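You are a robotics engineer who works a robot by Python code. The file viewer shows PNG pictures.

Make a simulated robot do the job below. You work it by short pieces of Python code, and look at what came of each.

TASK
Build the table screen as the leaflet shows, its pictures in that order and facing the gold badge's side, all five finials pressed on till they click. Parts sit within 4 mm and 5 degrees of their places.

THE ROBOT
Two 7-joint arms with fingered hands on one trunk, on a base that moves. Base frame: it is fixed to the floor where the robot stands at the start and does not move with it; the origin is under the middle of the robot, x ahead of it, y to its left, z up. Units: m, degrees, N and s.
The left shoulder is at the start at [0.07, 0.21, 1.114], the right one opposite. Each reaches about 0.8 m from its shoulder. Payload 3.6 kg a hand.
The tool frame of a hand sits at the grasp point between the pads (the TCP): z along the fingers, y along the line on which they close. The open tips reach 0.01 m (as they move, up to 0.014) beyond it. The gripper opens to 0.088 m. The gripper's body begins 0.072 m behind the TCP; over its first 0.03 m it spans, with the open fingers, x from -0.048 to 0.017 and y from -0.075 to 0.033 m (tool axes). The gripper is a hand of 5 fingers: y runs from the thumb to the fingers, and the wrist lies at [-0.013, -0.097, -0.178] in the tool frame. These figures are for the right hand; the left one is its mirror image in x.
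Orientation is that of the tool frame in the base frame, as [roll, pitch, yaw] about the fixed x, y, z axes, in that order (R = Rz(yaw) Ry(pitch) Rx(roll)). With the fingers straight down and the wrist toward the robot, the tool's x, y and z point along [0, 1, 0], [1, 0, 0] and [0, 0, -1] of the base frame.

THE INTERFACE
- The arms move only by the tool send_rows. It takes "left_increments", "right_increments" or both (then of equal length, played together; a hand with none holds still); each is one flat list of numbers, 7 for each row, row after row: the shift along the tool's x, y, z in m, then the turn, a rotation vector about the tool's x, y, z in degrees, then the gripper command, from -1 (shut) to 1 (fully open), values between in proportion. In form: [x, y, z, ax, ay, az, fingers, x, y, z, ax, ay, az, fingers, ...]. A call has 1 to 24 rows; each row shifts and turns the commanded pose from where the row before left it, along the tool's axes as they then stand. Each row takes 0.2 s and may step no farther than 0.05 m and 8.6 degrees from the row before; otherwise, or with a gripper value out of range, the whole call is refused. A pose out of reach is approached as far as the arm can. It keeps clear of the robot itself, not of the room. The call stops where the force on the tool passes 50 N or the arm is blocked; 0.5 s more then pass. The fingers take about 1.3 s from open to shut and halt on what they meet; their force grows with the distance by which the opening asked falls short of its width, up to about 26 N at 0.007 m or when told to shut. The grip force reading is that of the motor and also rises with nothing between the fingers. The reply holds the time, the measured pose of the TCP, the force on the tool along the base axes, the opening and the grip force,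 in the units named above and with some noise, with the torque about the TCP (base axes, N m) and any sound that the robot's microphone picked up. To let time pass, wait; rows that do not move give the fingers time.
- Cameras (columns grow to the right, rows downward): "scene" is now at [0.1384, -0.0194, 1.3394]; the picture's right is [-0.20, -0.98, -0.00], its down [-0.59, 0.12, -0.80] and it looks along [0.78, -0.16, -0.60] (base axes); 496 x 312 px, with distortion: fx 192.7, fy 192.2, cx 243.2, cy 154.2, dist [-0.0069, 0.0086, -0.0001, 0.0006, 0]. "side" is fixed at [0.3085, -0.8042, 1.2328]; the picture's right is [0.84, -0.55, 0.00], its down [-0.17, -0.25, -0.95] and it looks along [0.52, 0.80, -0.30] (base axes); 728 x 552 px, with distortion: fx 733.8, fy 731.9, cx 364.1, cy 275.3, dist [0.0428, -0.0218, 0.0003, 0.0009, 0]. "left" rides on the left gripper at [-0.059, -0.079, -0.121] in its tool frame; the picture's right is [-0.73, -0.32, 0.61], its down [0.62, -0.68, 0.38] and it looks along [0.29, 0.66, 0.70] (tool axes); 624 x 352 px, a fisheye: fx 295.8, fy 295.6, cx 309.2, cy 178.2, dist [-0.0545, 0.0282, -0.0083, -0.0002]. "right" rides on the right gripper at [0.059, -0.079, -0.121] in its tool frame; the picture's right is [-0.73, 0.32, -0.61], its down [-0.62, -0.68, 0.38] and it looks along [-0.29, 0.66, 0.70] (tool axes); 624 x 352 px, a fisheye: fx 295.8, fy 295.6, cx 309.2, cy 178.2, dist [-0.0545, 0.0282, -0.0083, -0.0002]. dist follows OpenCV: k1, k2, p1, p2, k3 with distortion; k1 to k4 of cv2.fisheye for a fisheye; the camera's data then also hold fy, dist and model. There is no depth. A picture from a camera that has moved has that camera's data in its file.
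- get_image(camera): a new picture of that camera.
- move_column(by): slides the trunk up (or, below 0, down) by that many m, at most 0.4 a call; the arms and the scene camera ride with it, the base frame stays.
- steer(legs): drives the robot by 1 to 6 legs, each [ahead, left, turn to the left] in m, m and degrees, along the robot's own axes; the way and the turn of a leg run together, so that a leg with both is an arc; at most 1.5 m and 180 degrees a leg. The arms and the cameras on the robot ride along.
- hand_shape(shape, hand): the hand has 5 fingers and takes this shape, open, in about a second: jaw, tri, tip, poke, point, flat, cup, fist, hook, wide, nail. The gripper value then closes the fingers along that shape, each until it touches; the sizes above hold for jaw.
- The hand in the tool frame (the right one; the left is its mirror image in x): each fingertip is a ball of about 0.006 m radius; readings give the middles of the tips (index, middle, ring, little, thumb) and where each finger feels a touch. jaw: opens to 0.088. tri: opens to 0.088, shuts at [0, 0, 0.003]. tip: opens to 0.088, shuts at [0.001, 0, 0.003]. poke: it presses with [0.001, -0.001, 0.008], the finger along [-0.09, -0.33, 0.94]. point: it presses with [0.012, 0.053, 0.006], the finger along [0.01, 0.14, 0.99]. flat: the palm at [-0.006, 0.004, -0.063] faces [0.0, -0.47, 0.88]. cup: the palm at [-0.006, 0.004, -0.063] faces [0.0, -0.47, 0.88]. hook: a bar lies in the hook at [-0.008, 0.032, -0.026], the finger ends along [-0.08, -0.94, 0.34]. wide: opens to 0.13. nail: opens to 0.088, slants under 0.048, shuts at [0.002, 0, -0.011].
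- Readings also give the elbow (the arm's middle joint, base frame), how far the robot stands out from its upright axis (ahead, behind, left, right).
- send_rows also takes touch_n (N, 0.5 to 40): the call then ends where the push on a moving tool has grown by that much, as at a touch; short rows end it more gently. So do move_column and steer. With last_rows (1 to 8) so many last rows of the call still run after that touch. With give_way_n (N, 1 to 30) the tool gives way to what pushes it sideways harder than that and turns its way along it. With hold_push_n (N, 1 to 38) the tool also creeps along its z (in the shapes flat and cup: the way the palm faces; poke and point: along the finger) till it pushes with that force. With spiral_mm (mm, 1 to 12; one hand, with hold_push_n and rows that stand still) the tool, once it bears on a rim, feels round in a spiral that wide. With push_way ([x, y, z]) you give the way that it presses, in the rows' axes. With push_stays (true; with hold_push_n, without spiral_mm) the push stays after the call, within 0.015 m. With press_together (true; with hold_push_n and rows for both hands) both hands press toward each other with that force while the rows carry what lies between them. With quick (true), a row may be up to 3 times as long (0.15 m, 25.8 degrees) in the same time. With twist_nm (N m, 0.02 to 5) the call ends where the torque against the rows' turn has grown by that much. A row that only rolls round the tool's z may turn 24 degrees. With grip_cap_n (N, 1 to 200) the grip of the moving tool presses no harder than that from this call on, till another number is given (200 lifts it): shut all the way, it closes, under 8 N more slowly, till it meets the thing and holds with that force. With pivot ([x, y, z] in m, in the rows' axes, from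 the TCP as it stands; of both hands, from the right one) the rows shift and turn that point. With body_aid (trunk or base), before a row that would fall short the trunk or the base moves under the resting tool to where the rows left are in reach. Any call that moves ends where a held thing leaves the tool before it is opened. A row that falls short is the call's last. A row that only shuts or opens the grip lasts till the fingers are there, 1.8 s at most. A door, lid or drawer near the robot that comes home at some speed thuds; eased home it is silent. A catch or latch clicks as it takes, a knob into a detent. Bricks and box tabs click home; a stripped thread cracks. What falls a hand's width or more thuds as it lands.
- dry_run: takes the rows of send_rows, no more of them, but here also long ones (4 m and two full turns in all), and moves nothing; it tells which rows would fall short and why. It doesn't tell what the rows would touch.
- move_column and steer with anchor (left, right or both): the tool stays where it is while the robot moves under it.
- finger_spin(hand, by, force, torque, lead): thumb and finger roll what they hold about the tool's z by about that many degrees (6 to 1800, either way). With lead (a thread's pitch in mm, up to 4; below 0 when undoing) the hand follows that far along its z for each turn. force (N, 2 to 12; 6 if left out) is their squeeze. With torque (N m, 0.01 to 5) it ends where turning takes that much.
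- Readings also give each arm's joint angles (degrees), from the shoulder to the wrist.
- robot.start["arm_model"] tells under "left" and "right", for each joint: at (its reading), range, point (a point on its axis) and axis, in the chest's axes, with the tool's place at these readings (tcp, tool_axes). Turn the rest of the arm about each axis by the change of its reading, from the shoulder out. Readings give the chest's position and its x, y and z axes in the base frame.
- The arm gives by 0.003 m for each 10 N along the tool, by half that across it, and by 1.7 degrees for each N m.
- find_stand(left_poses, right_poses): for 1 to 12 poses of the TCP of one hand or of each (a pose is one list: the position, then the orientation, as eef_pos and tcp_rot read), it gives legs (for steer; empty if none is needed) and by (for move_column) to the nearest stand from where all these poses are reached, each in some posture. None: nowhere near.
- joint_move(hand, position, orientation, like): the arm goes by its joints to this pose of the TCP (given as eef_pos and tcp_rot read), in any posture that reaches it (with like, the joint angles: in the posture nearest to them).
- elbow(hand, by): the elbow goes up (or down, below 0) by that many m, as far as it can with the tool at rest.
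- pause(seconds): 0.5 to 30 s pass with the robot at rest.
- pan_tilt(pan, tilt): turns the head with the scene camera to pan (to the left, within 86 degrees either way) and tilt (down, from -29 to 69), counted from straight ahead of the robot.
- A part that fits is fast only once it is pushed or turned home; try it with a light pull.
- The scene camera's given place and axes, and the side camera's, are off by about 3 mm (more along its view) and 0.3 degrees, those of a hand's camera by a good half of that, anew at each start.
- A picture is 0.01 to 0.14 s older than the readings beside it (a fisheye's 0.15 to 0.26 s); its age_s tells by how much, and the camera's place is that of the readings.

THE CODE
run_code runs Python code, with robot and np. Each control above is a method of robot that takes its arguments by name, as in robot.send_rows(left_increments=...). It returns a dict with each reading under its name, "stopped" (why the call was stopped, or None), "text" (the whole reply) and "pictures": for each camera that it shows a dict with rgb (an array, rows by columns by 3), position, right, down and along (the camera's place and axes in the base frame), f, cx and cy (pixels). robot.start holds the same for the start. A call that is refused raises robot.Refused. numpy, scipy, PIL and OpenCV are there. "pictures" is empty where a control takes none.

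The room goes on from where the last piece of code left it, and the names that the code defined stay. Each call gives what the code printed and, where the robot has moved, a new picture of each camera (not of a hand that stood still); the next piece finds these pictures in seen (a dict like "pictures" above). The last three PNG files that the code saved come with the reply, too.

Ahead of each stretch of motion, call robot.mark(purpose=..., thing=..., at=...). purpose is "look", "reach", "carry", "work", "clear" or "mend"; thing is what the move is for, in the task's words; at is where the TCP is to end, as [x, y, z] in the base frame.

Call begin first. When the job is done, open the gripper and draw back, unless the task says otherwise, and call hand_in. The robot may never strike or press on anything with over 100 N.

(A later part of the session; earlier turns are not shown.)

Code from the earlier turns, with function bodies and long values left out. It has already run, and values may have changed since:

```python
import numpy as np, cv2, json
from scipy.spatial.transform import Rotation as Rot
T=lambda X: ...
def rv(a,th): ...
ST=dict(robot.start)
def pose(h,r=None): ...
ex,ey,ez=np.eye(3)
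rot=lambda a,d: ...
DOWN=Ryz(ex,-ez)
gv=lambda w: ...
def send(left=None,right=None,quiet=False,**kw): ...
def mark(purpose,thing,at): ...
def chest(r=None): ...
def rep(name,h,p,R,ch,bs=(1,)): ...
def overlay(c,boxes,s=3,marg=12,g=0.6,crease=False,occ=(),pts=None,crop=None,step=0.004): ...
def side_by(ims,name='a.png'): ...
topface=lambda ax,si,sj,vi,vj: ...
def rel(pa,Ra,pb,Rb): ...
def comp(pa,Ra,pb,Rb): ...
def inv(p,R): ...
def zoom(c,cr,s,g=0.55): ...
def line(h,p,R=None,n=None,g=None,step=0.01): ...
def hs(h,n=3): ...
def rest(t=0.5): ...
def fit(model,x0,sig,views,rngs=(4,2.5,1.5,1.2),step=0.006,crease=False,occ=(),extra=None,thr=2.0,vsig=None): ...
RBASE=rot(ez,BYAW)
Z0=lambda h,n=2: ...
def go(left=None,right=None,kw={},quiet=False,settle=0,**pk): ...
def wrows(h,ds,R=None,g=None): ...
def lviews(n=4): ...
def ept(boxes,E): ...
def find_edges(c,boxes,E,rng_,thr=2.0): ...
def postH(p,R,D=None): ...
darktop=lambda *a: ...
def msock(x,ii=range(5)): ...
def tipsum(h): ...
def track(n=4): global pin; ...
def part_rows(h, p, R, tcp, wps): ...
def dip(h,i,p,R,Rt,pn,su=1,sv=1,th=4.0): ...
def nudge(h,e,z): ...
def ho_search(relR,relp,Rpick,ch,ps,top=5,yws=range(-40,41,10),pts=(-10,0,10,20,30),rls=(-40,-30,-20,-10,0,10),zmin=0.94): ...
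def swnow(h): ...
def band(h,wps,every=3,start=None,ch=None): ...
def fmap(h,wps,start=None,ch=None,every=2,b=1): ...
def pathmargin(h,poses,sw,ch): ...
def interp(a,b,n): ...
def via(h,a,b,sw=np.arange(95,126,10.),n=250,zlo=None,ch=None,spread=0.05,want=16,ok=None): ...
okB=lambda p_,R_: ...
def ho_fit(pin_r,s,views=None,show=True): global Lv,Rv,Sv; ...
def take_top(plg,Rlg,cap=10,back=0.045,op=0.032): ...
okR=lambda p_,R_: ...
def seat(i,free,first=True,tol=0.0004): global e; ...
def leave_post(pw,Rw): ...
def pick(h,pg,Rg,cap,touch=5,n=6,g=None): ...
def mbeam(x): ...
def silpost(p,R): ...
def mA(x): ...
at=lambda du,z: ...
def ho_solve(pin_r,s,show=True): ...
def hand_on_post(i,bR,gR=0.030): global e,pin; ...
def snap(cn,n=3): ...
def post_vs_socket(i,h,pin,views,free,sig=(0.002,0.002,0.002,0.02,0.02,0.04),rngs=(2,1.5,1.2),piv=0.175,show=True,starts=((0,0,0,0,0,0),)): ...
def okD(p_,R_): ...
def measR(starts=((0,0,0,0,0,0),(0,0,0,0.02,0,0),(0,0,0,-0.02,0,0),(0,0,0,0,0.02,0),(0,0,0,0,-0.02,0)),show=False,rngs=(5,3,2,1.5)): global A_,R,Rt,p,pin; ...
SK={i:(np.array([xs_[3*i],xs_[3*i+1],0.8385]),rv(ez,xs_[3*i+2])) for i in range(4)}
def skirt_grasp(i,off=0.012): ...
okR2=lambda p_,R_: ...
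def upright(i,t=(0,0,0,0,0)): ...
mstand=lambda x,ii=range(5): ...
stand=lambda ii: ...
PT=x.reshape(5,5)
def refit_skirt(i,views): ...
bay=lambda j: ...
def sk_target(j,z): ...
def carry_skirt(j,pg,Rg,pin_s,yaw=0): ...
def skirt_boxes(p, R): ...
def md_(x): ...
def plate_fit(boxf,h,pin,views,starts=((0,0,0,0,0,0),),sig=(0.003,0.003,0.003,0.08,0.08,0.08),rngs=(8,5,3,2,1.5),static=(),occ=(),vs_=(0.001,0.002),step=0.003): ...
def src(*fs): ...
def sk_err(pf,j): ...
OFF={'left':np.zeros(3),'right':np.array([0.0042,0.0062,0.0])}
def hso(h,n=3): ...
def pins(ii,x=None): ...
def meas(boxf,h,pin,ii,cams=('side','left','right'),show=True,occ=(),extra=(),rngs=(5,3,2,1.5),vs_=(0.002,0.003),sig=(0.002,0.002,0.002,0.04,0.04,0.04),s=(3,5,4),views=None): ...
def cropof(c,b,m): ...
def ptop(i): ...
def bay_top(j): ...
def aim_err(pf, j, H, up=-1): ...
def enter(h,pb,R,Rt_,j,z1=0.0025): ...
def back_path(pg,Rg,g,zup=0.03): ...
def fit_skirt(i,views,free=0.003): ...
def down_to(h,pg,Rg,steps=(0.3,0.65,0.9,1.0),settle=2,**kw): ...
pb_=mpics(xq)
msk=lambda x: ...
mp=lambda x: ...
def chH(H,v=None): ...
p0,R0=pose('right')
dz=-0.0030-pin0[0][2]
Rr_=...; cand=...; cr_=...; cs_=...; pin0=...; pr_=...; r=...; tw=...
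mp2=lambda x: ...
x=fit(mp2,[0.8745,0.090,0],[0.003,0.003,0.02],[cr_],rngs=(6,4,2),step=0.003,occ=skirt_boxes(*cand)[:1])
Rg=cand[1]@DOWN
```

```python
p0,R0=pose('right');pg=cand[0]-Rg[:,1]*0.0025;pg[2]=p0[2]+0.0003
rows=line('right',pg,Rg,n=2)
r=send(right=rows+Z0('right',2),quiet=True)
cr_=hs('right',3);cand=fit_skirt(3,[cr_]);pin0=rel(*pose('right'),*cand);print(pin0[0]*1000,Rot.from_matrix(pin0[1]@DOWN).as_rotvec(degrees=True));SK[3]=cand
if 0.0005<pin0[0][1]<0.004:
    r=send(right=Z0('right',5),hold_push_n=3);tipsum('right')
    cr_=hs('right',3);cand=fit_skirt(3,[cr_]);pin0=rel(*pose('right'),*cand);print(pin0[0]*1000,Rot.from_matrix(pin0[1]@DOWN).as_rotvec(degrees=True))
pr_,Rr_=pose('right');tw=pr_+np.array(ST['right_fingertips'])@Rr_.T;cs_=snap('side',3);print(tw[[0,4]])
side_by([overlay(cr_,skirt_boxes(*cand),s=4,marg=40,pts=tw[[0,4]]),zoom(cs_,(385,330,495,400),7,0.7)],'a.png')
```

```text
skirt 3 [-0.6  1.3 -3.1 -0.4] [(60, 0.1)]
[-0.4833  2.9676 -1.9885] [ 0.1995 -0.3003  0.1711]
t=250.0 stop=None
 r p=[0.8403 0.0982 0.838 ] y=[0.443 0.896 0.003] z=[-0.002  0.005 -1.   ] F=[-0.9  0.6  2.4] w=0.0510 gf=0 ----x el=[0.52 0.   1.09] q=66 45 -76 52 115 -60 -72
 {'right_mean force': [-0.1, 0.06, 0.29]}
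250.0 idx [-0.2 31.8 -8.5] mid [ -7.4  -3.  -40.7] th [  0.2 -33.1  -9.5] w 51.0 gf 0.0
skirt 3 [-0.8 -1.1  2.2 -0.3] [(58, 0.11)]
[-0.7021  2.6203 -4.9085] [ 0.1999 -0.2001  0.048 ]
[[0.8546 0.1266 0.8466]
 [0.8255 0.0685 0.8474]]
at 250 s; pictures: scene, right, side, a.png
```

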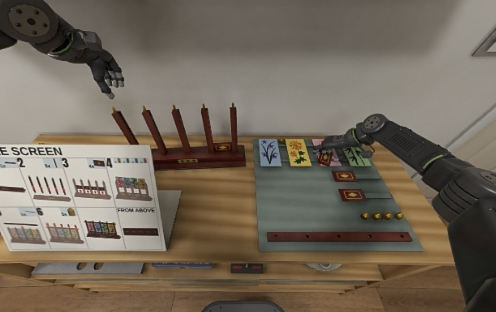

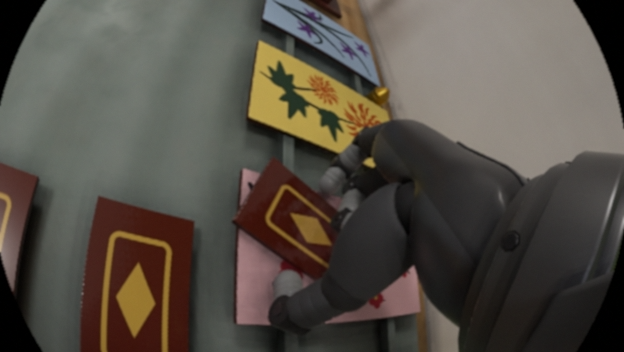

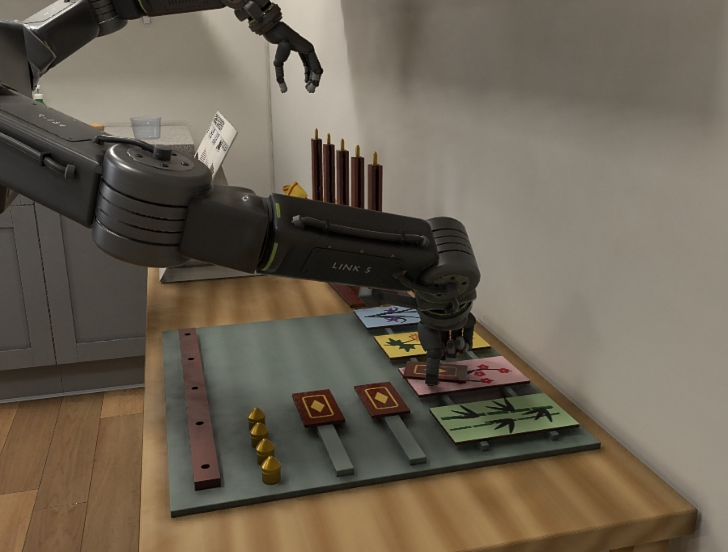

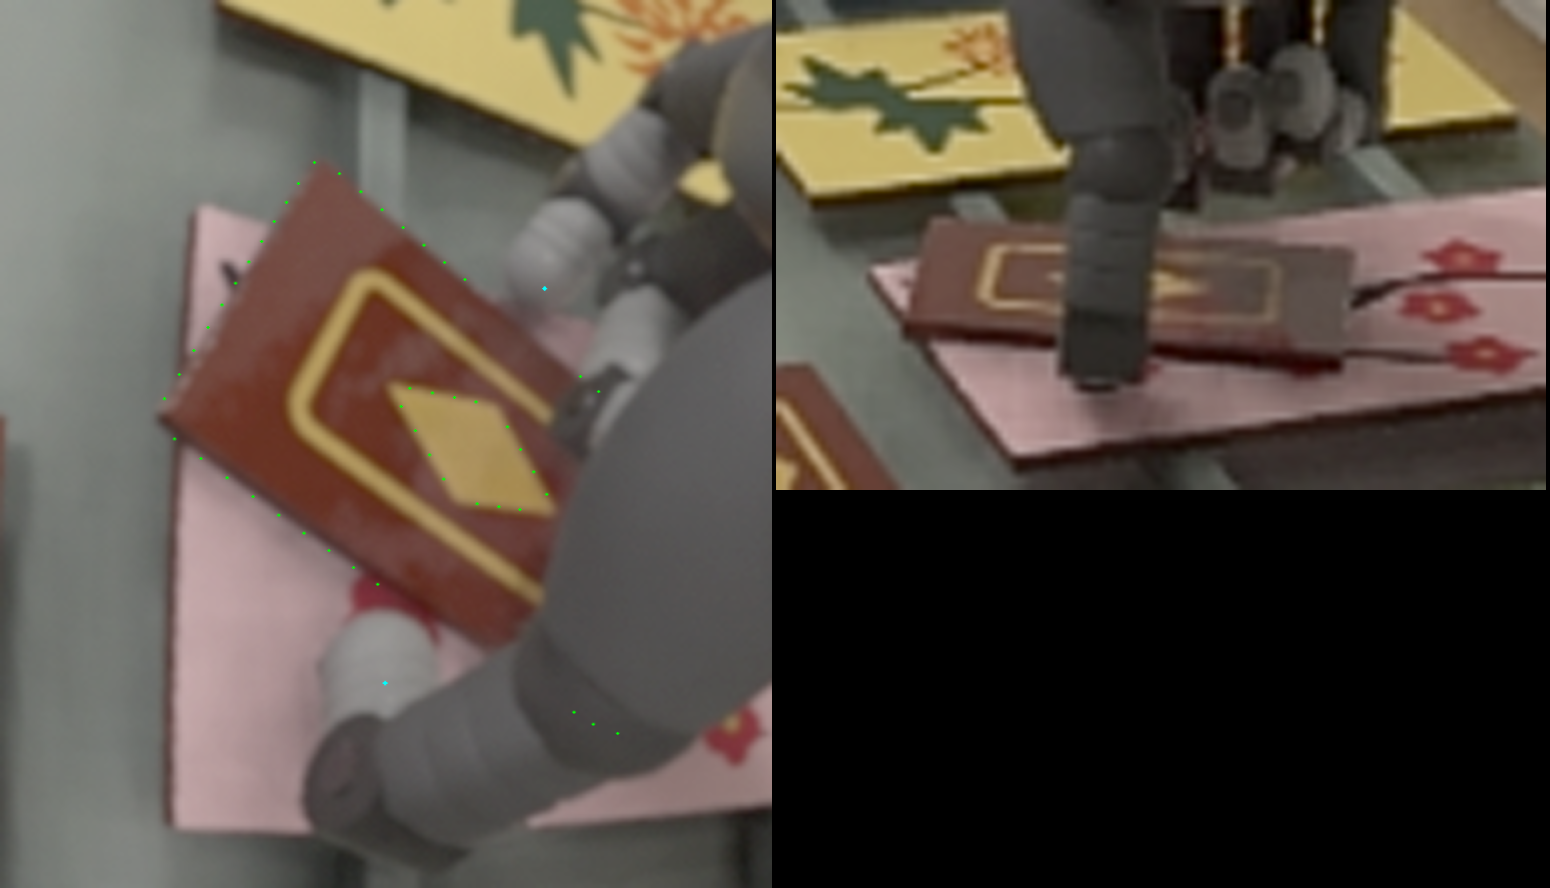

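```python
g=gv(0.046)
r=send(right=[[0,0.001,0,0,0,0,g]]+[[0,0,0,0,0,0,g]]*7,hold_push_n=3,grip_cap_n=5);tipsum('right')
cr_=hs('right',3);cand=fit_skirt(3,[cr_]);pin0=rel(*pose('right'),*cand);print(pin0[0]*1000,Rot.from_matrix(pin0[1]@DOWN).as_rotvec(degrees=True))
pr_,Rr_=pose('right');tw=pr_+np.array(ST['right_fingertips'])@Rr_.T;cs_=snap('side',3);print(tw[[0,4]])
side_by([overlay(cr_,skirt_boxes(*cand),s=4,marg=40,pts=tw[[0,4]]),zoom(cs_,(385,330,495,400),7,0.7)],'a.png')
```

```text
t=251.2 stop=stopped in row 4 (right hand): the held thing left the tool; the commanded pose is now the measured one
 r p=[0.8418 0.0988 0.8362] y=[0.443 0.896 0.003] z=[-0.002  0.005 -1.   ] F=[-0.8 -0.   0.2] w=0.0476 gf=0  el=[0.52 0.01 1.09] q=65 45 -76 52 115 -60 -72
 {'right_mean force': [-0.02, 0.55, 1.33], 'stopped in row 4 (right hand)': 'the held thing left the tool; the commanded pose is now the measured one'}
251.2 idx [  0.7  28.8 -10.5] mid [ -7.4  -3.  -40.7] th [  0.2 -29.4 -11.4] w 47.6 gf 0.1
skirt 3 [-0.2 -2.3  5.8 -0.1] [(54, 0.11)]
[-0.7195  0.6053 -6.94  ] [ 0.2003 -0.1997 -0.1633]
[[0.8539 0.1249 0.8468]
 [0.8286 0.0725 0.8475]]
at 251 s; pictures: scene, right, side, a.png
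```

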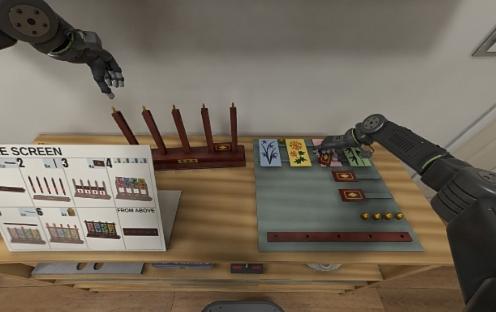

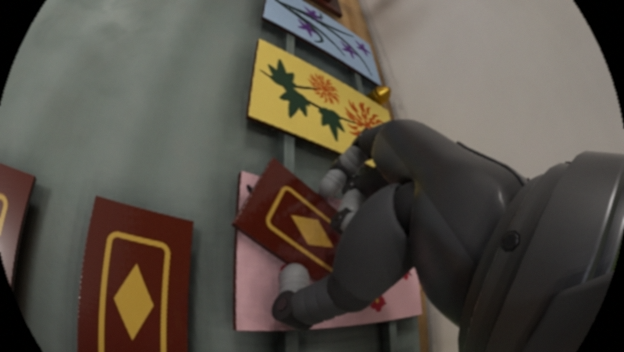

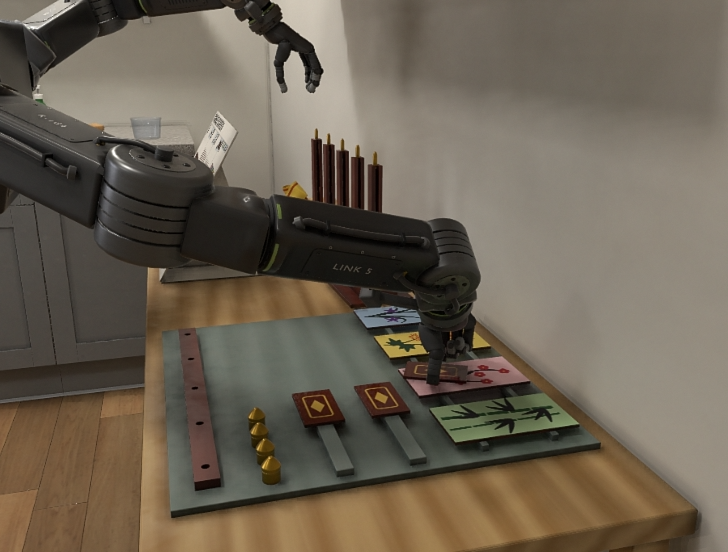

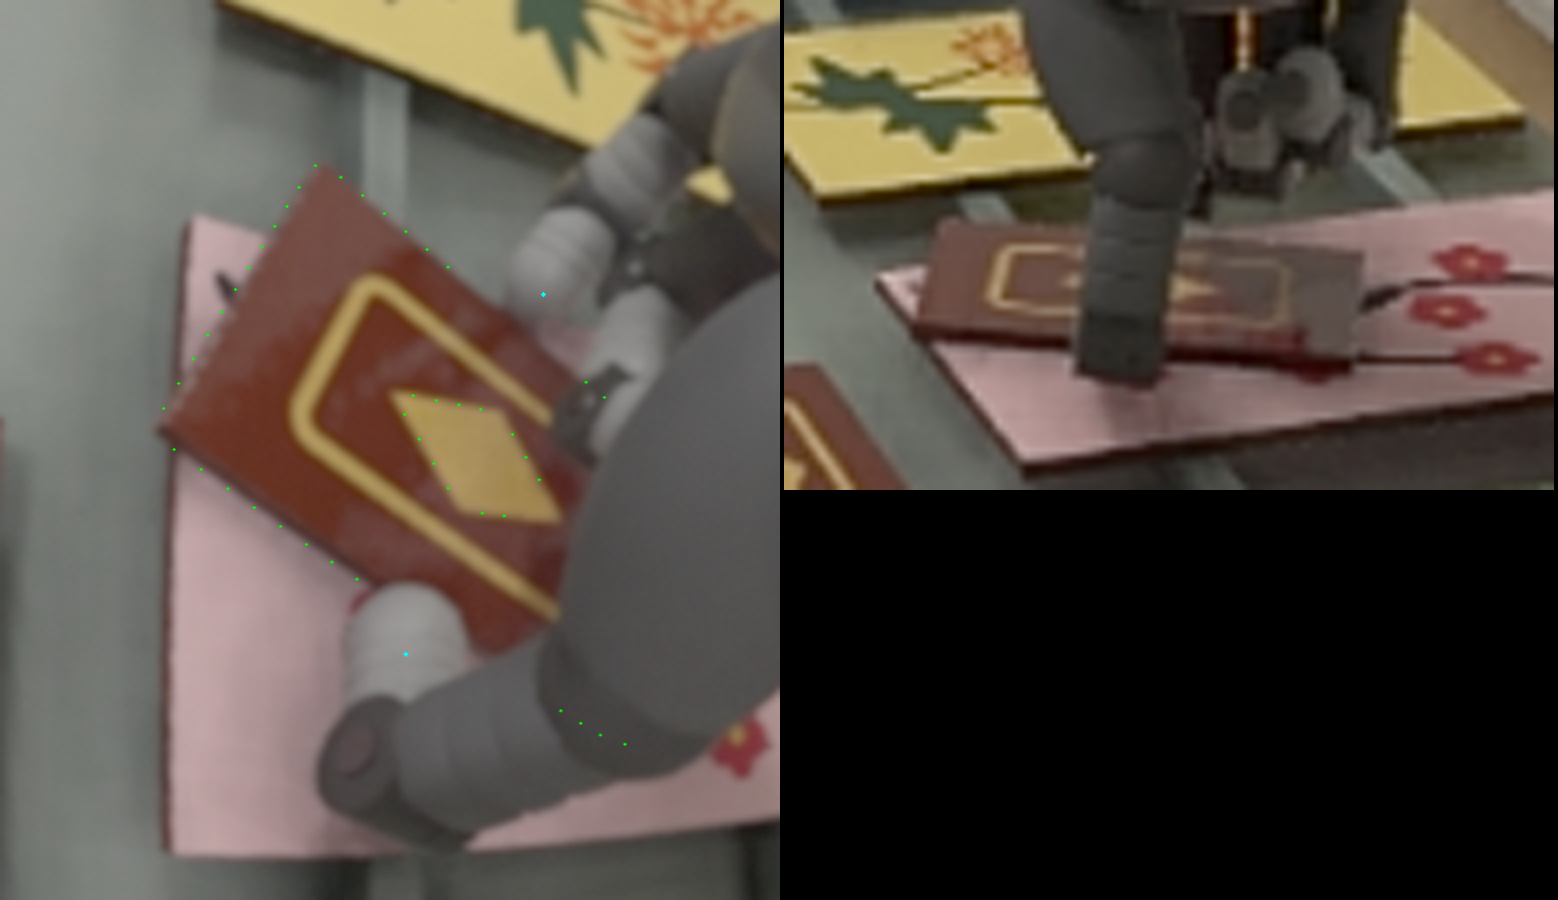

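```python
SK[3]=cand
r=send(right=Z0('right',3),hold_push_n=3,grip_cap_n=5);tipsum('right')
r=send(right=[[0,0,0,0,0,0,-1]],hold_push_n=3,grip_cap_n=5);tipsum('right')
cr_=hs('right',3);cs_=snap('side',3)
pf,pin_s=plate_fit(skirt_boxes,'right',rel(*pose('right'),*cand),[cr_],sig=(0.003,0.003,0.003,0.1,0.1,0.1),vs_=(0.00001,0.00001))
print(pin_s[0]*1000,Rot.from_matrix(pin_s[1]@DOWN).as_rotvec(degrees=True))
pr_,Rr_=pose('right');tw=pr_+np.array(ST['right_fingertips'])@Rr_.T
side_by([overlay(cr_,skirt_boxes(*pf),s=4,marg=40,pts=tw[[0,4]]),zoom(cs_,(385,330,495,400),7,0.7)],'a.png')
```

```text
t=252.3 stop=None
 r p=[0.8414 0.0985 0.8357] y=[0.443 0.896 0.003] z=[-0.002  0.005 -1.   ] F=[-0.4  0.4  4. ] w=0.0459 gf=0 x---x el=[0.52 0.01 1.09] q=65 45 -76 51 115 -60 -72
 {'right_mean force': [-0.08, -0.01, 1.86]}
252.3 idx [ -0.8  29.4 -10.1] mid [ -7.4  -3.  -40.7] th [ -0.2 -29.1 -10.4] w 45.9 gf 0.0
t=253.1 stop=None
 r p=[0.8423 0.1002 0.8345] y=[0.443 0.896 0.005] z=[-0.001  0.006 -1.   ] F=[-0.1  0.2  3.2] w=0.0410 gf=5 x---x el=[0.53 0.01 1.09] q=65 45 -76 51 116 -60 -72
253.1 idx [  1.3  25.5 -11.3] mid [ -5.9  -3.8 -40.1] th [  1.  -25.8 -12.2] w 41.0 gf 4.7
score 37 [(47, 0.11)] in hand moved [0.4 1.7 1.2] [-0.2  0.6  0. ] sd [0.6 0.2 0.8] [0.8 0.8 0.5]
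[-0.4612  0.9426 -7.4374] [ 0.1202  0.4237 -0.151 ]
at 253 s; pictures: scene, right, side, a.png
```

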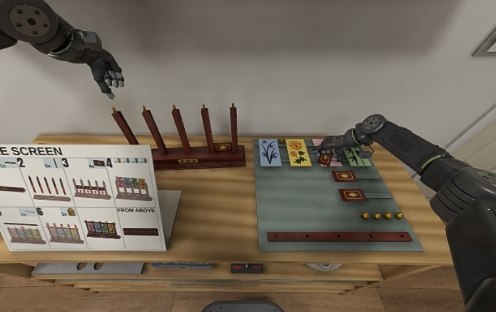

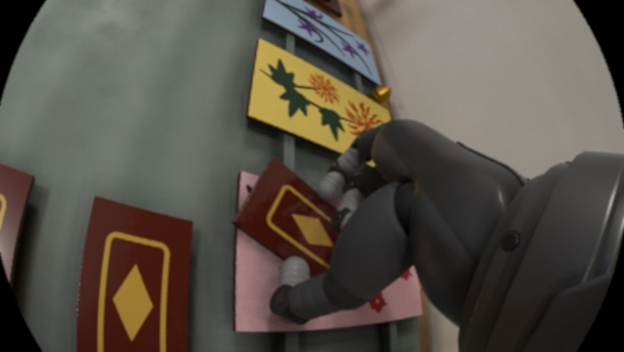

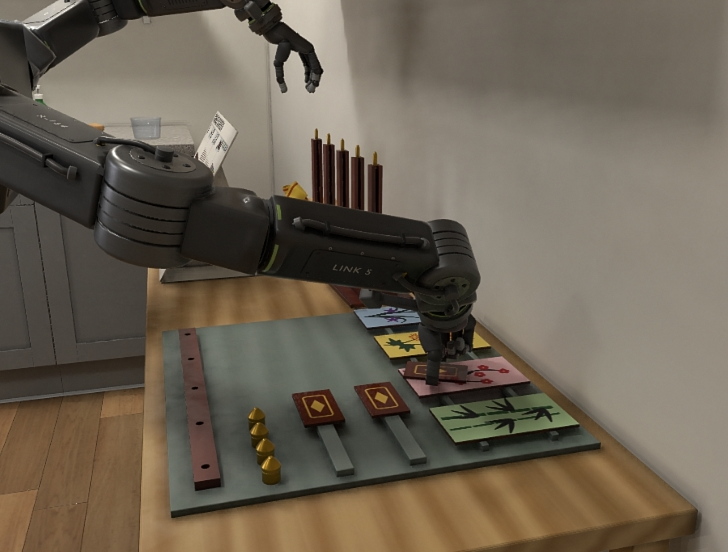

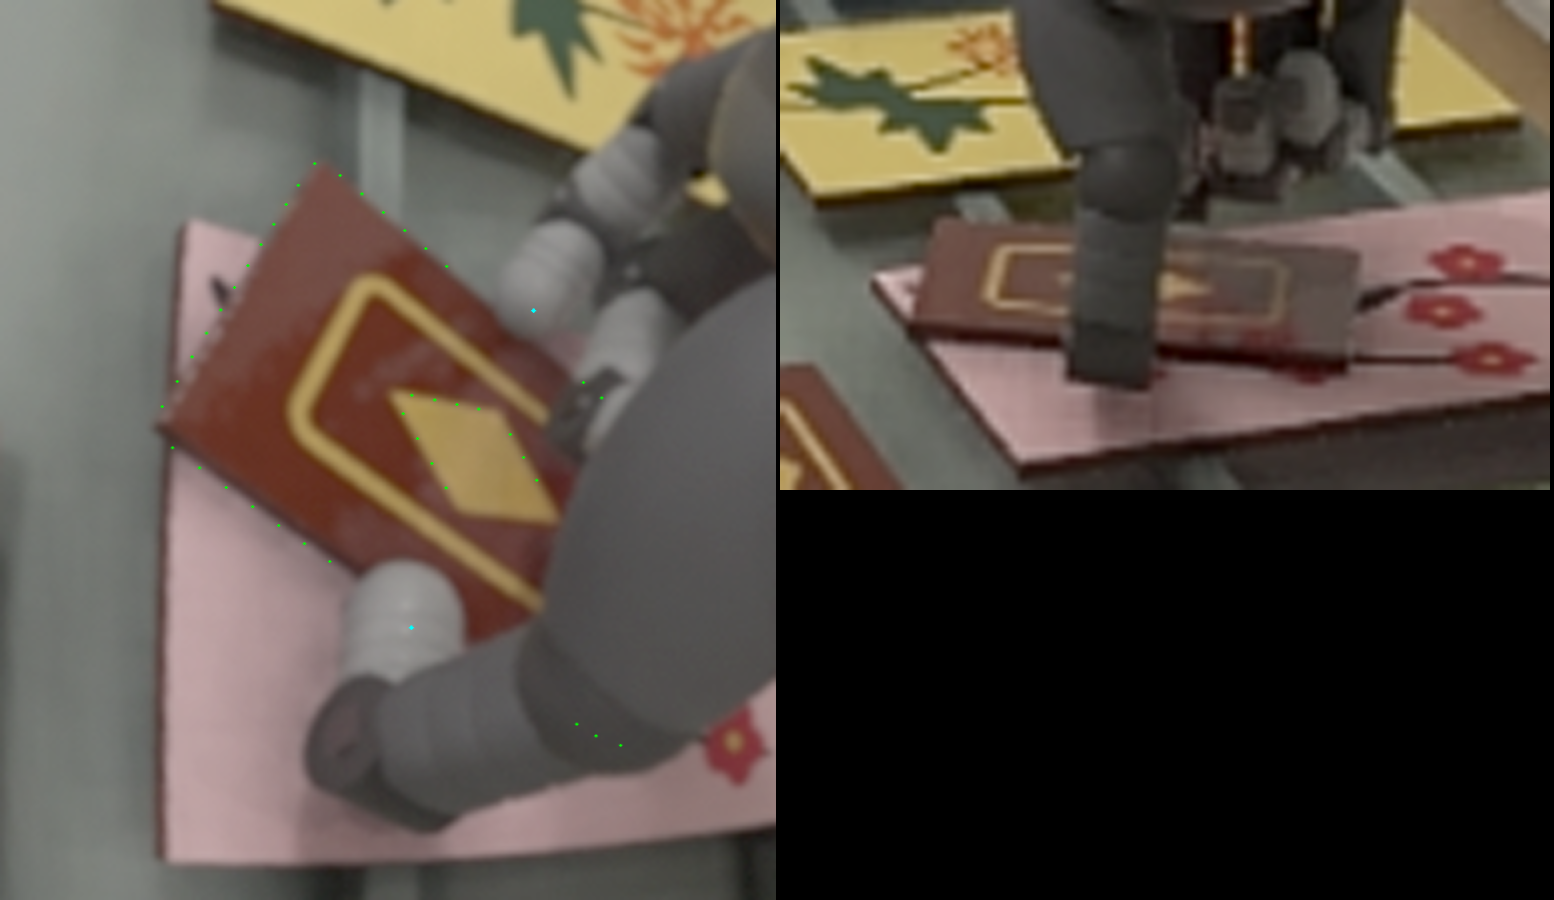

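```python
def inhand(boxf,pin,h='right',c=None,sig=(0.002,0.002,0.002,0.1,0.1,0.1),starts=((0,0,0,0,0,0),),rngs=(6,4,2,1.5),occ=()):
    c=c or hs(h,3);inhand.c=c
    pf,pn=plate_fit(boxf,h,pin,[c],sig=sig,vs_=(0.00001,0.00001),starts=starts,rngs=rngs,occ=occ)
    print('   in hand',(pn[0]*1000).round(1),Rot.from_matrix(pn[1]@pin[1].T).as_rotvec(degrees=True).round(1));return pf,pn
mark('mend','skirt',pose('right')[0]+[0,0,0.008])
r=send(right=wrows('right',[[0,0,0.007]])+Z0('right',3));tipsum('right')
pf,pn1=inhand(skirt_boxes,pin_s,starts=((0,0,0,0,0,0),(0,0,-0.005,0,0,0)));c1=inhand.c
rest(1.0);tipsum('right')
pf,pn2=inhand(skirt_boxes,pn1);cs_=snap('side',3)
side_by([overlay(inhand.c,skirt_boxes(*pf),s=4,marg=40),zoom(cs_,(385,330,495,400),7,0.7)],'a.png')
```

```text
t=254.2 stop=None
 r p=[0.8423 0.0992 0.8418] y=[0.443 0.896 0.003] z=[-0.002  0.005 -1.   ] F=[0.7 0.4 0.3] w=0.0399 gf=4 x---x el=[0.52 0.01 1.09] q=66 46 -76 52 115 -60 -71
 {'right_mean force': [-0.02, 0.12, 0.14]}
254.2 idx [  1.1  25.7 -10.1] mid [ -7.7  -1.7 -47.7] th [  0.9 -26.2 -11.4] w 39.9 gf 4.5
score 42 [(51, 0.09)] in hand moved [-0.6  0.7  1.9] [ 0.1 -3.2  0.3] sd [0.5 0.2 0.7] [0.7 0.7 0.4]
   in hand [-1.   1.6 -5.5] [ 0.1 -3.2  0.3]
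255.2 idx [  1.2  26.3 -10.7] mid [ -7.7  -1.7 -47.7] th [  0.9 -26.2 -11.4] w 40.3 gf 4.8
score 43 [(51, 0.06)] in hand moved [ 0.4 -0.3 -0.8] [-0.6  0.4 -0.7] sd [0.5 0.2 0.7] [0.7 0.6 0.5]
   in hand [-0.6  1.3 -6.4] [-0.6  0.4 -0.7]
at 255 s; pictures: scene, right, side, a.png
```

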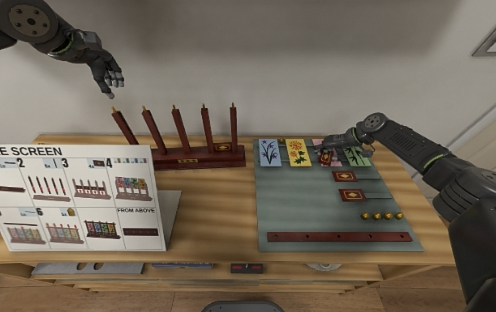

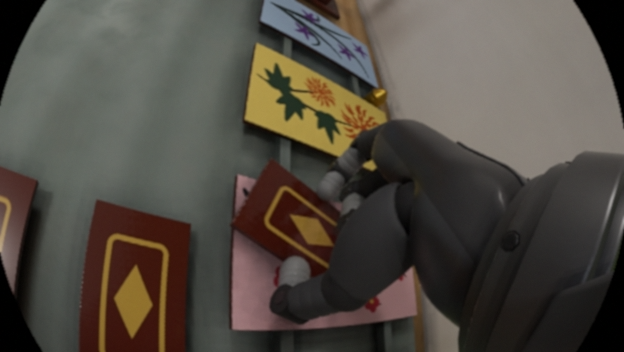

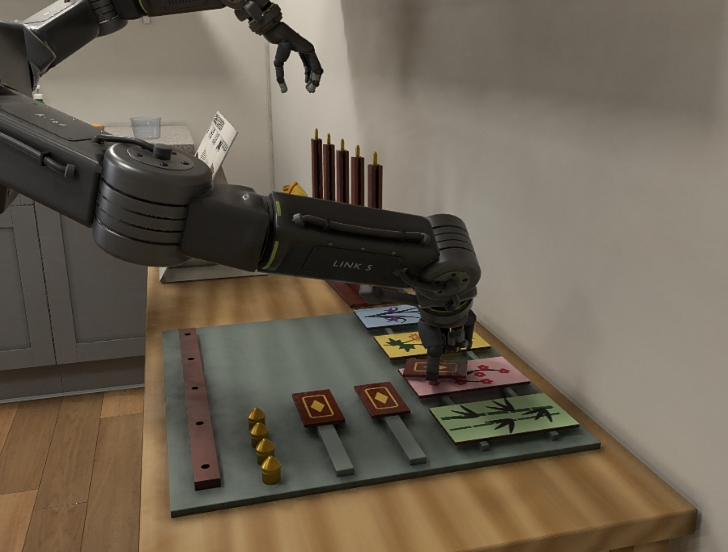

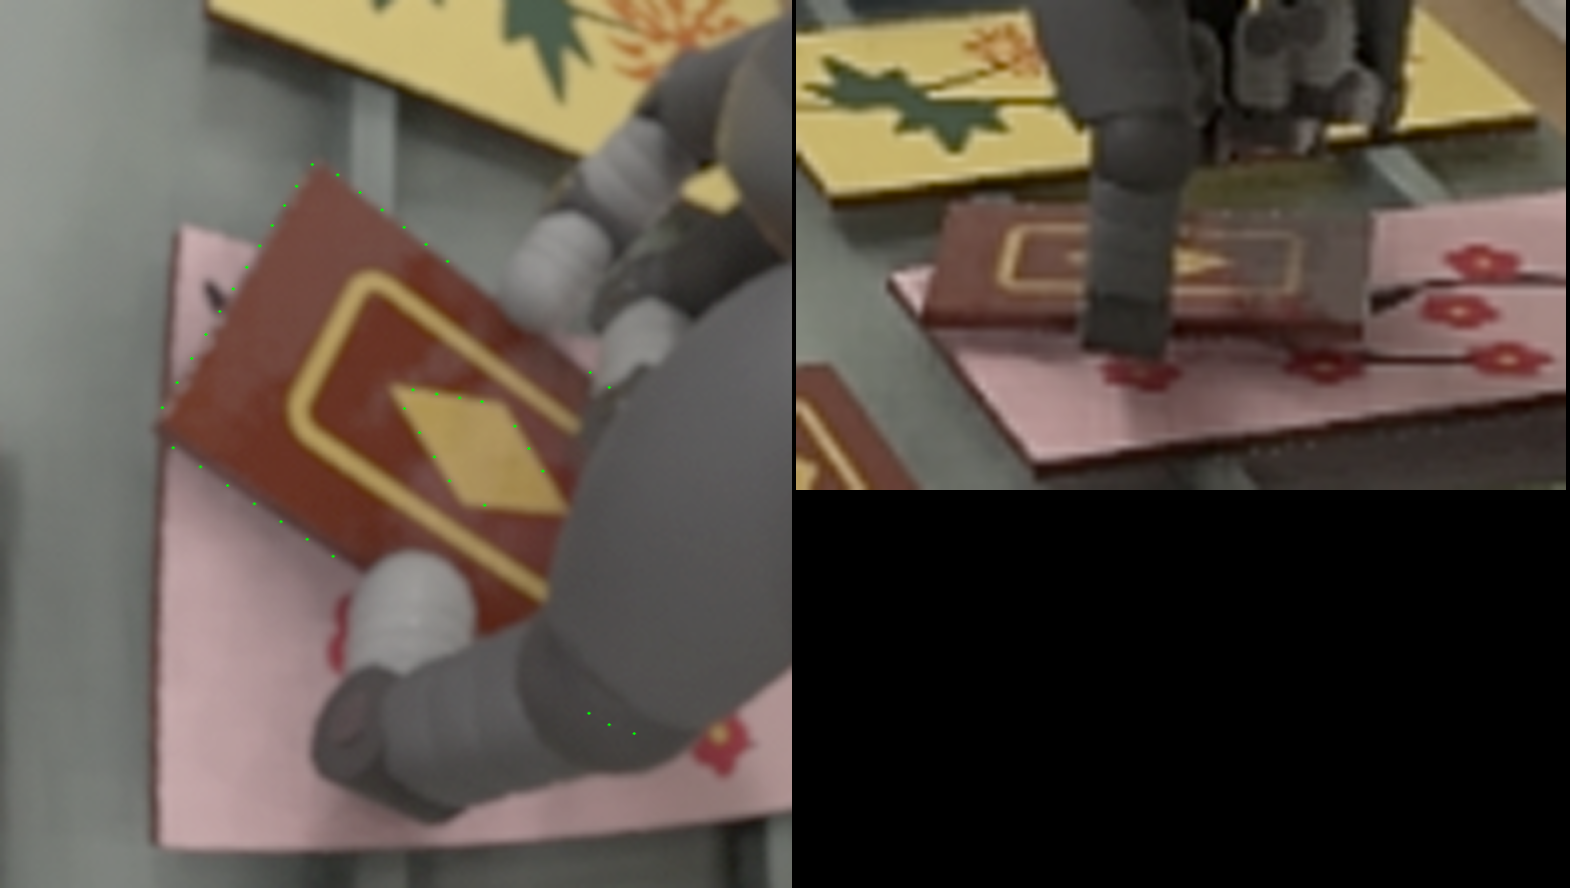

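```python
pin_s=pn2;p0,R0=pose('right');OFF['right']=np.array([0.002,0.005,0.0015]);OFF['left']=np.array([0.002,0.0006,0.0009])
print(pin_s[0]*1000,Rot.from_matrix(pin_s[1]@DOWN).as_rotvec(degrees=True))
pt,Rt_=sk_target(2,0.19+0.0225+0.010);pr,Rr=comp(pt-RBASE[:,0]*0.025,Rt_,*inv(*pin_s));pr=pr-OFF['right']
r_=Rot.from_matrix(Rr@R0.T).as_rotvec();print(np.degrees(np.linalg.norm(r_)))
Rf=lambda t:Rot.from_rotvec(r_*t).as_matrix()@R0
wp=[(p0+[-0.003,0,0.03],R0,None,0.4),(p0+[-0.05,0.05,0.08],Rf(0.15)),(np.array([0.77,0.33,1.02]),Rf(0.6)),(pr+[-0.035,-0.03,0.003],Rr),(pr,Rr,None,0.4)]
for w in wp: print(w[0],w[1][:,2]);rep('w','right',w[0],w[1],chest())
for z in (0.05,0.1,0.16):
    p=pr+RBASE[:,0]*0.025-[0,0,z];rep('low','right',p,Rr,chest());print('   wrist',p+Rr@[-0.013,-0.097,-0.178]+OFF['right'])
```

```text
[-0.6007  1.2853 -6.3697] [-0.4498 -2.3641 -0.6057]
136.5573334888453
[0.8392 0.0992 0.8719] [-0.0008  0.0062 -1.    ]
w L0.56 |- sw 50..125 b105 m26 q82 48 -103 56 135 -54 -74
[0.7922 0.1492 0.9219] [ 0.1683 -0.2036 -0.9645]
w L0.46 |- sw 60..140 b105 m34 q97 56 -113 90 110 -46 -57
[0.77 0.33 1.02] [ 0.7617 -0.4108 -0.501 ]
w L0.38 |- sw 95..150 b120 m22 q117 26 -121 113 72 -59 -38
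[0.8077 0.5399 1.0809] [0.9999 0.0094 0.0076]
w L0.47 |- sw 115..155 b130 m11 q116 -11 -117 88 61 -69 -69
[0.8427 0.5699 1.0779] [0.9999 0.0094 0.0076]
w L0.52 |- sw 105..140 b120 m8 q106 -14 -112 72 57 -70 -80
low L0.54 |- sw 80..130 b100 m8 q90 -14 -102 63 40 -73 -89
   wrist [0.6908 0.5864 1.1252]
low L0.55 |- sw 35..125 b90 m8 q80 -14 -98 60 29 -72 -90
   wrist [0.6908 0.5864 1.0752]
low L0.56 |- sw 35..110 b75 m6 q67 -16 -91 52 14 -68 -94
   wrist [0.6908 0.5864 1.0152]
at 255 s; pictures: none, as the robot has not moved
```

```python
mark('carry','skirt',pr)
r=go(right=wp,settle=2,vmax=0.035,wmax=6.5);tipsum('right')
if not r['stopped']:
    pf,pin_s=meas(skirt_boxes,'right',pin_s,[1,2,3,4],rngs=(8,5,3,2,1.5),sig=(0.002,0.002,0.002,0.1,0.15,0.1));pb,Rt_=aim_err(pf,2,0.045)
```

```text
t=262.9 stop=None
 r p=[0.8409 0.5732 1.076 ] y=[ 0.009  0.009 -1.   ] z=[1.    0.012 0.009] F=[ 0.5 -0.7  0.2] w=0.0397 gf=5 x---x el=[0.6  0.29 1.21] q=97 -12 -100 73 45 -79 -86
 {'right_mean force': [0.12, 0.19, -0.27]}
262.9 idx [  1.2  26.3 -10.7] mid [ -7.7  -1.7 -47.7] th [  1.5 -26.  -12.4] w 39.7 gf 4.8
score 1818 [(492, 0.21), (1369, 0.12), (990, 0.43)] in hand moved [-0.8  0.5 -0.7] [-2.8 -3.6 -5.1] sd [0.2 0.2 0.2] [0.3 0.5 0.4]
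  off right [4.2 4.5 1.1]
  off left [1.3 0.5 0.5]
lower edge err mm [-26.    1.8   7.2] deg [-5.2  2.6  3.5]
at 263 s; pictures: scene, right, side, a.png
```

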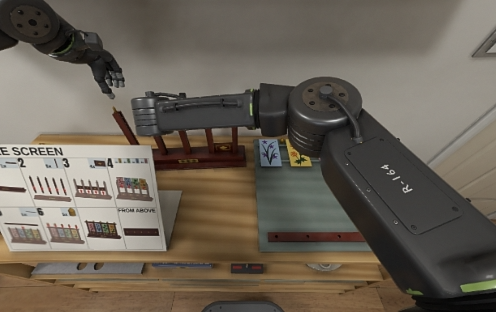

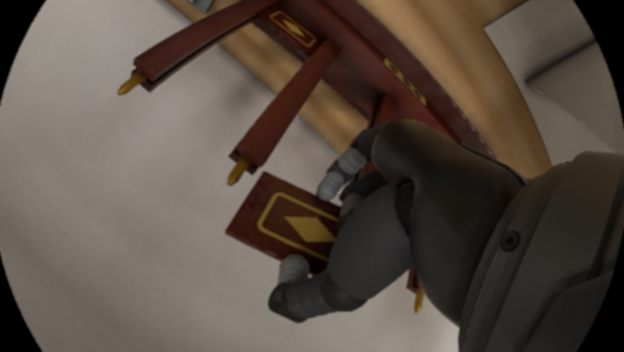

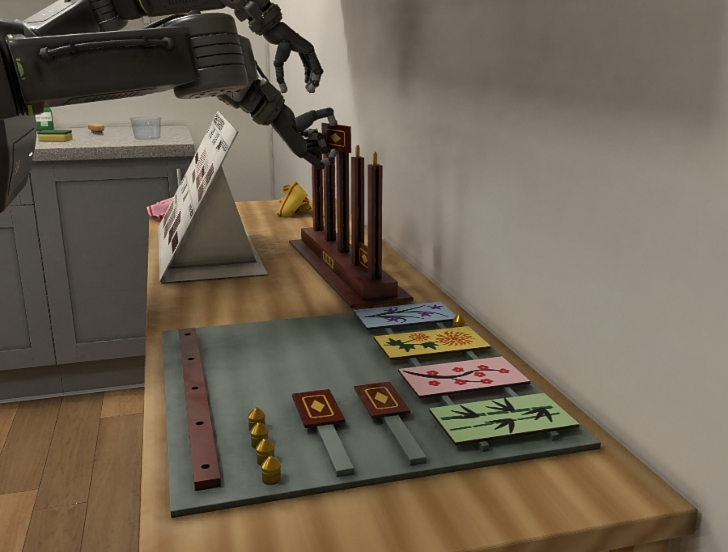

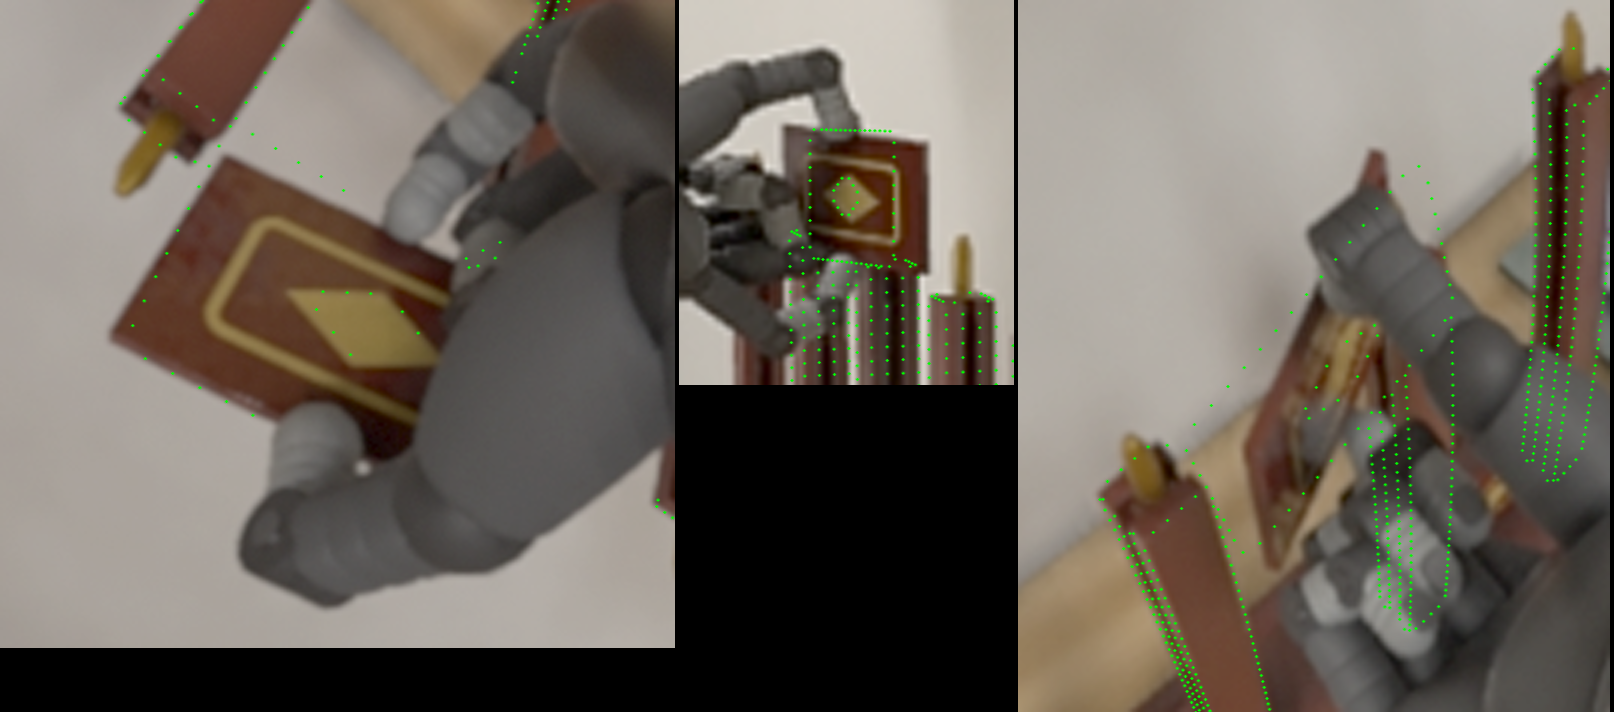

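```python
views=meas.views
pin_t=(np.array([0,0.001,-0.007]),rot(ey,-22)@DOWN.T)
print(Rot.from_matrix(pin_s[1]@DOWN).as_rotvec(degrees=True))
st=mstand(PT.ravel(),[1,2,3,4])
best=None
for a in (-14,-22,-30):
    pin_t=(np.array([0,0.001,-0.007]),rot(ey,a)@DOWN.T)
    pf,pn=plate_fit(skirt_boxes,'right',pin_t,views,static=st,rngs=(6,4,2,1.5),vs_=(0.002,0.003),sig=(0.002,0.002,0.002,0.1,0.1,0.1))
    print(a,pn[0]*1000,Rot.from_matrix(pn[1]@DOWN).as_rotvec(degrees=True));aim_err(pf,2,0.045)
    if best is None or fit.score>best[0]:best=(fit.score,pn)
pf,pin_s=meas(skirt_boxes,'right',best[1],[1,2,3,4],views=views);pb,Rt_=aim_err(pf,2,0.045)
```

```text
[-3.3127 -5.9279 -5.6792]
score 1927 [(520, 0.19), (1357, 0.11), (1050, 0.39)] in hand moved [-0.4  1.3  1.4] [ -0.6 -10.2   0.6] sd [0.1 0.1 0.1] [0.2 0.2 0.2]
-14 [-0.4378  2.3004 -5.5734] [ -0.4804 -24.1687   0.6753]
lower edge err mm [-23.5   3.2   6.7] deg [ 1.  -0.4 21.8]
score 1927 [(520, 0.19), (1357, 0.11), (1053, 0.39)] in hand moved [-0.4  1.3  1.4] [-0.6 -2.2  0.6] sd [0.1 0.1 0.1] [0.2 0.2 0.2]
-22 [-0.4366  2.3032 -5.5713] [ -0.4813 -24.182    0.6775]
lower edge err mm [-23.5   3.2   6.7] deg [ 1.  -0.4 21.8]
score 1859 [(523, 0.21), (1357, 0.12), (1036, 0.43)] in hand moved [ 0.6  0.7 -0.5] [-1.1  2.1  0.8] sd [0.2 0.1 0.2] [0.2 0.3 0.3]
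-30 [ 0.568   1.6506 -7.4526] [ -0.8163 -27.8702   1.0804]
lower edge err mm [-25.7   2.4   7.2] deg [ 1.4 -0.2 25.6]
score 1921 [(515, 0.19), (1355, 0.11), (1048, 0.4)] in hand moved [0. 0. 0.] [-0. -0.  0.] sd [0.1 0.1 0.1] [0.2 0.2 0.2]
  off right [4.2 4.4 1.1]
  off left [1.2 0.5 0.5]
lower edge err mm [-23.5   3.2   6.7] deg [ 1.  -0.4 21.8]
at 263 s; pictures: a.png
```

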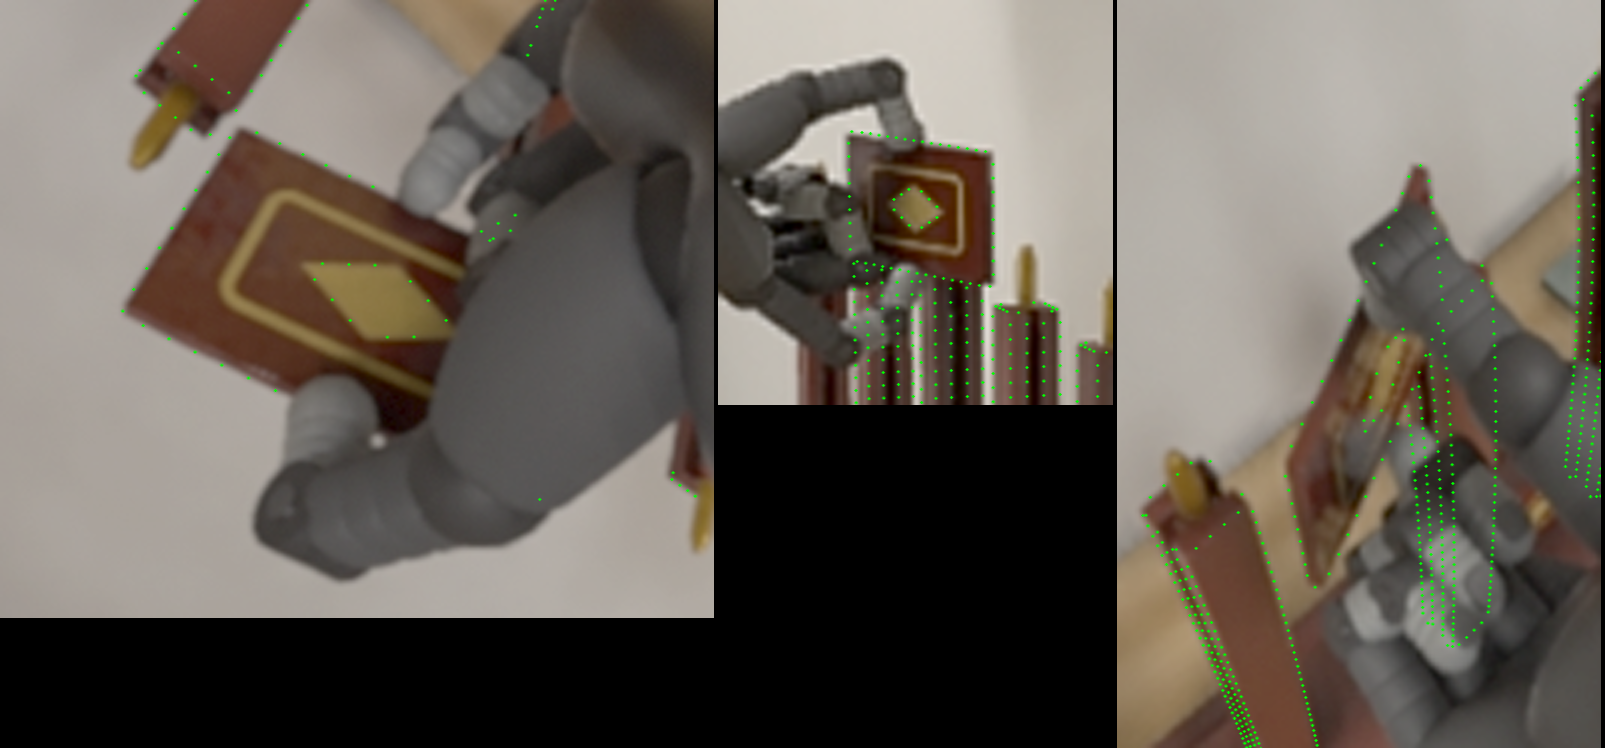

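```python
def piv_rows(h,pc,wps,tcp=None):
    # wps: (a,b,dz,yaw,n) of the pinch's middle, in bay axes as shifts from now; the hand yaws about it
    tcp=tcp or pose(h)
    return part_rows(h,pc,np.eye(3),tcp,[(pc+RBASE@np.array([a,b,z])*1e-3,rot(ez,y),n) for a,b,z,y,n in wps])
mark('mend','skirt',pose('right')[0]+RBASE@[0.02,-0.018,0])
rows=piv_rows('right',pf[0],[(-0.5,-10,-1,0,1),(-1,-20,-2,2,1),(1.5,-20,-2,12,3),(19.5,-17.5,-2,12,5)])
r=send(right=rows+Z0('right',2));tipsum('right')
def meas_piv(j,angs,ii=(1,2,3,4),**kw):
    views=[hso('right'),snap('side',3),hso('left')];st=mstand(PT.ravel(),ii);best=None
    for a in angs:
        pin_t=(np.array([0,0.0015,-0.0062]),rot(ey,a)@DOWN.T)
        with contextlib.redirect_stdout(io.StringIO()):
            pf,pn=plate_fit(skirt_boxes,'right',pin_t,views[:2],static=mstand(PT.ravel(),[j,j+1]),rngs=(6,4,2),vs_=(0.002,0.003),sig=(0.002,0.002,0.002,0.1,0.1,0.1),step=0.004)
        if best is None or fit.score>best[0]:best=(fit.score,pn)
    pf,pn=meas(skirt_boxes,'right',best[1],ii,views=views,**kw);print('   in hand',(pn[0]*1000).round(1),Rot.from_matrix(pn[1]@DOWN).as_rotvec(degrees=True).round(1));return pf,pn
import contextlib,io
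pf,pin_s=meas_piv(2,(-20,-10,0,10));pb,Rt_=aim_err(pf,2,0.045)
```

```text
t=265.6 stop=stopped in row 12 (right hand): the held thing left the tool; the commanded pose is now the measured one
 r p=[0.864  0.5552 1.0727] y=[ 0.004  0.006 -1.   ] z=[0.976 0.22  0.005] F=[ 0.6 -0.   0.2] w=0.0242 gf=0  el=[0.61 0.24 1.19] q=92 -2 -94 80 40 -71 -99
 {'right_mean force': [0.76, 0.18, 1.07], 'heard': 'thud', 'stopped in row 12 (right hand)': 'the held thing left the tool; the commanded pose is now the measured one'}
265.6 idx [  2.1  15.6 -11.1] mid [ -7.3  -3.  -39.9] th [  2.2 -19.1 -12.4] w 24.2 gf 0.1
score 1665 [(482, 0.27), (1340, 0.15), (980, 0.48)] in hand moved [0.3 1.2 0.7] [ 1.7 -0.6  2.5] sd [0.4 0.3 0.2] [0.4 0.5 0.8]
  off right [1.7 5.1 2.3]
  off left [1.4 0.7 0.2]
   in hand [ 3.6  5.1 -5.8] [4.8 8.9 5.9]
lower edge err mm [ -1.7 -18.1   2. ] deg [ 6.6 -4.8  0.6]
at 266 s; pictures: scene, right, side, a.png
```

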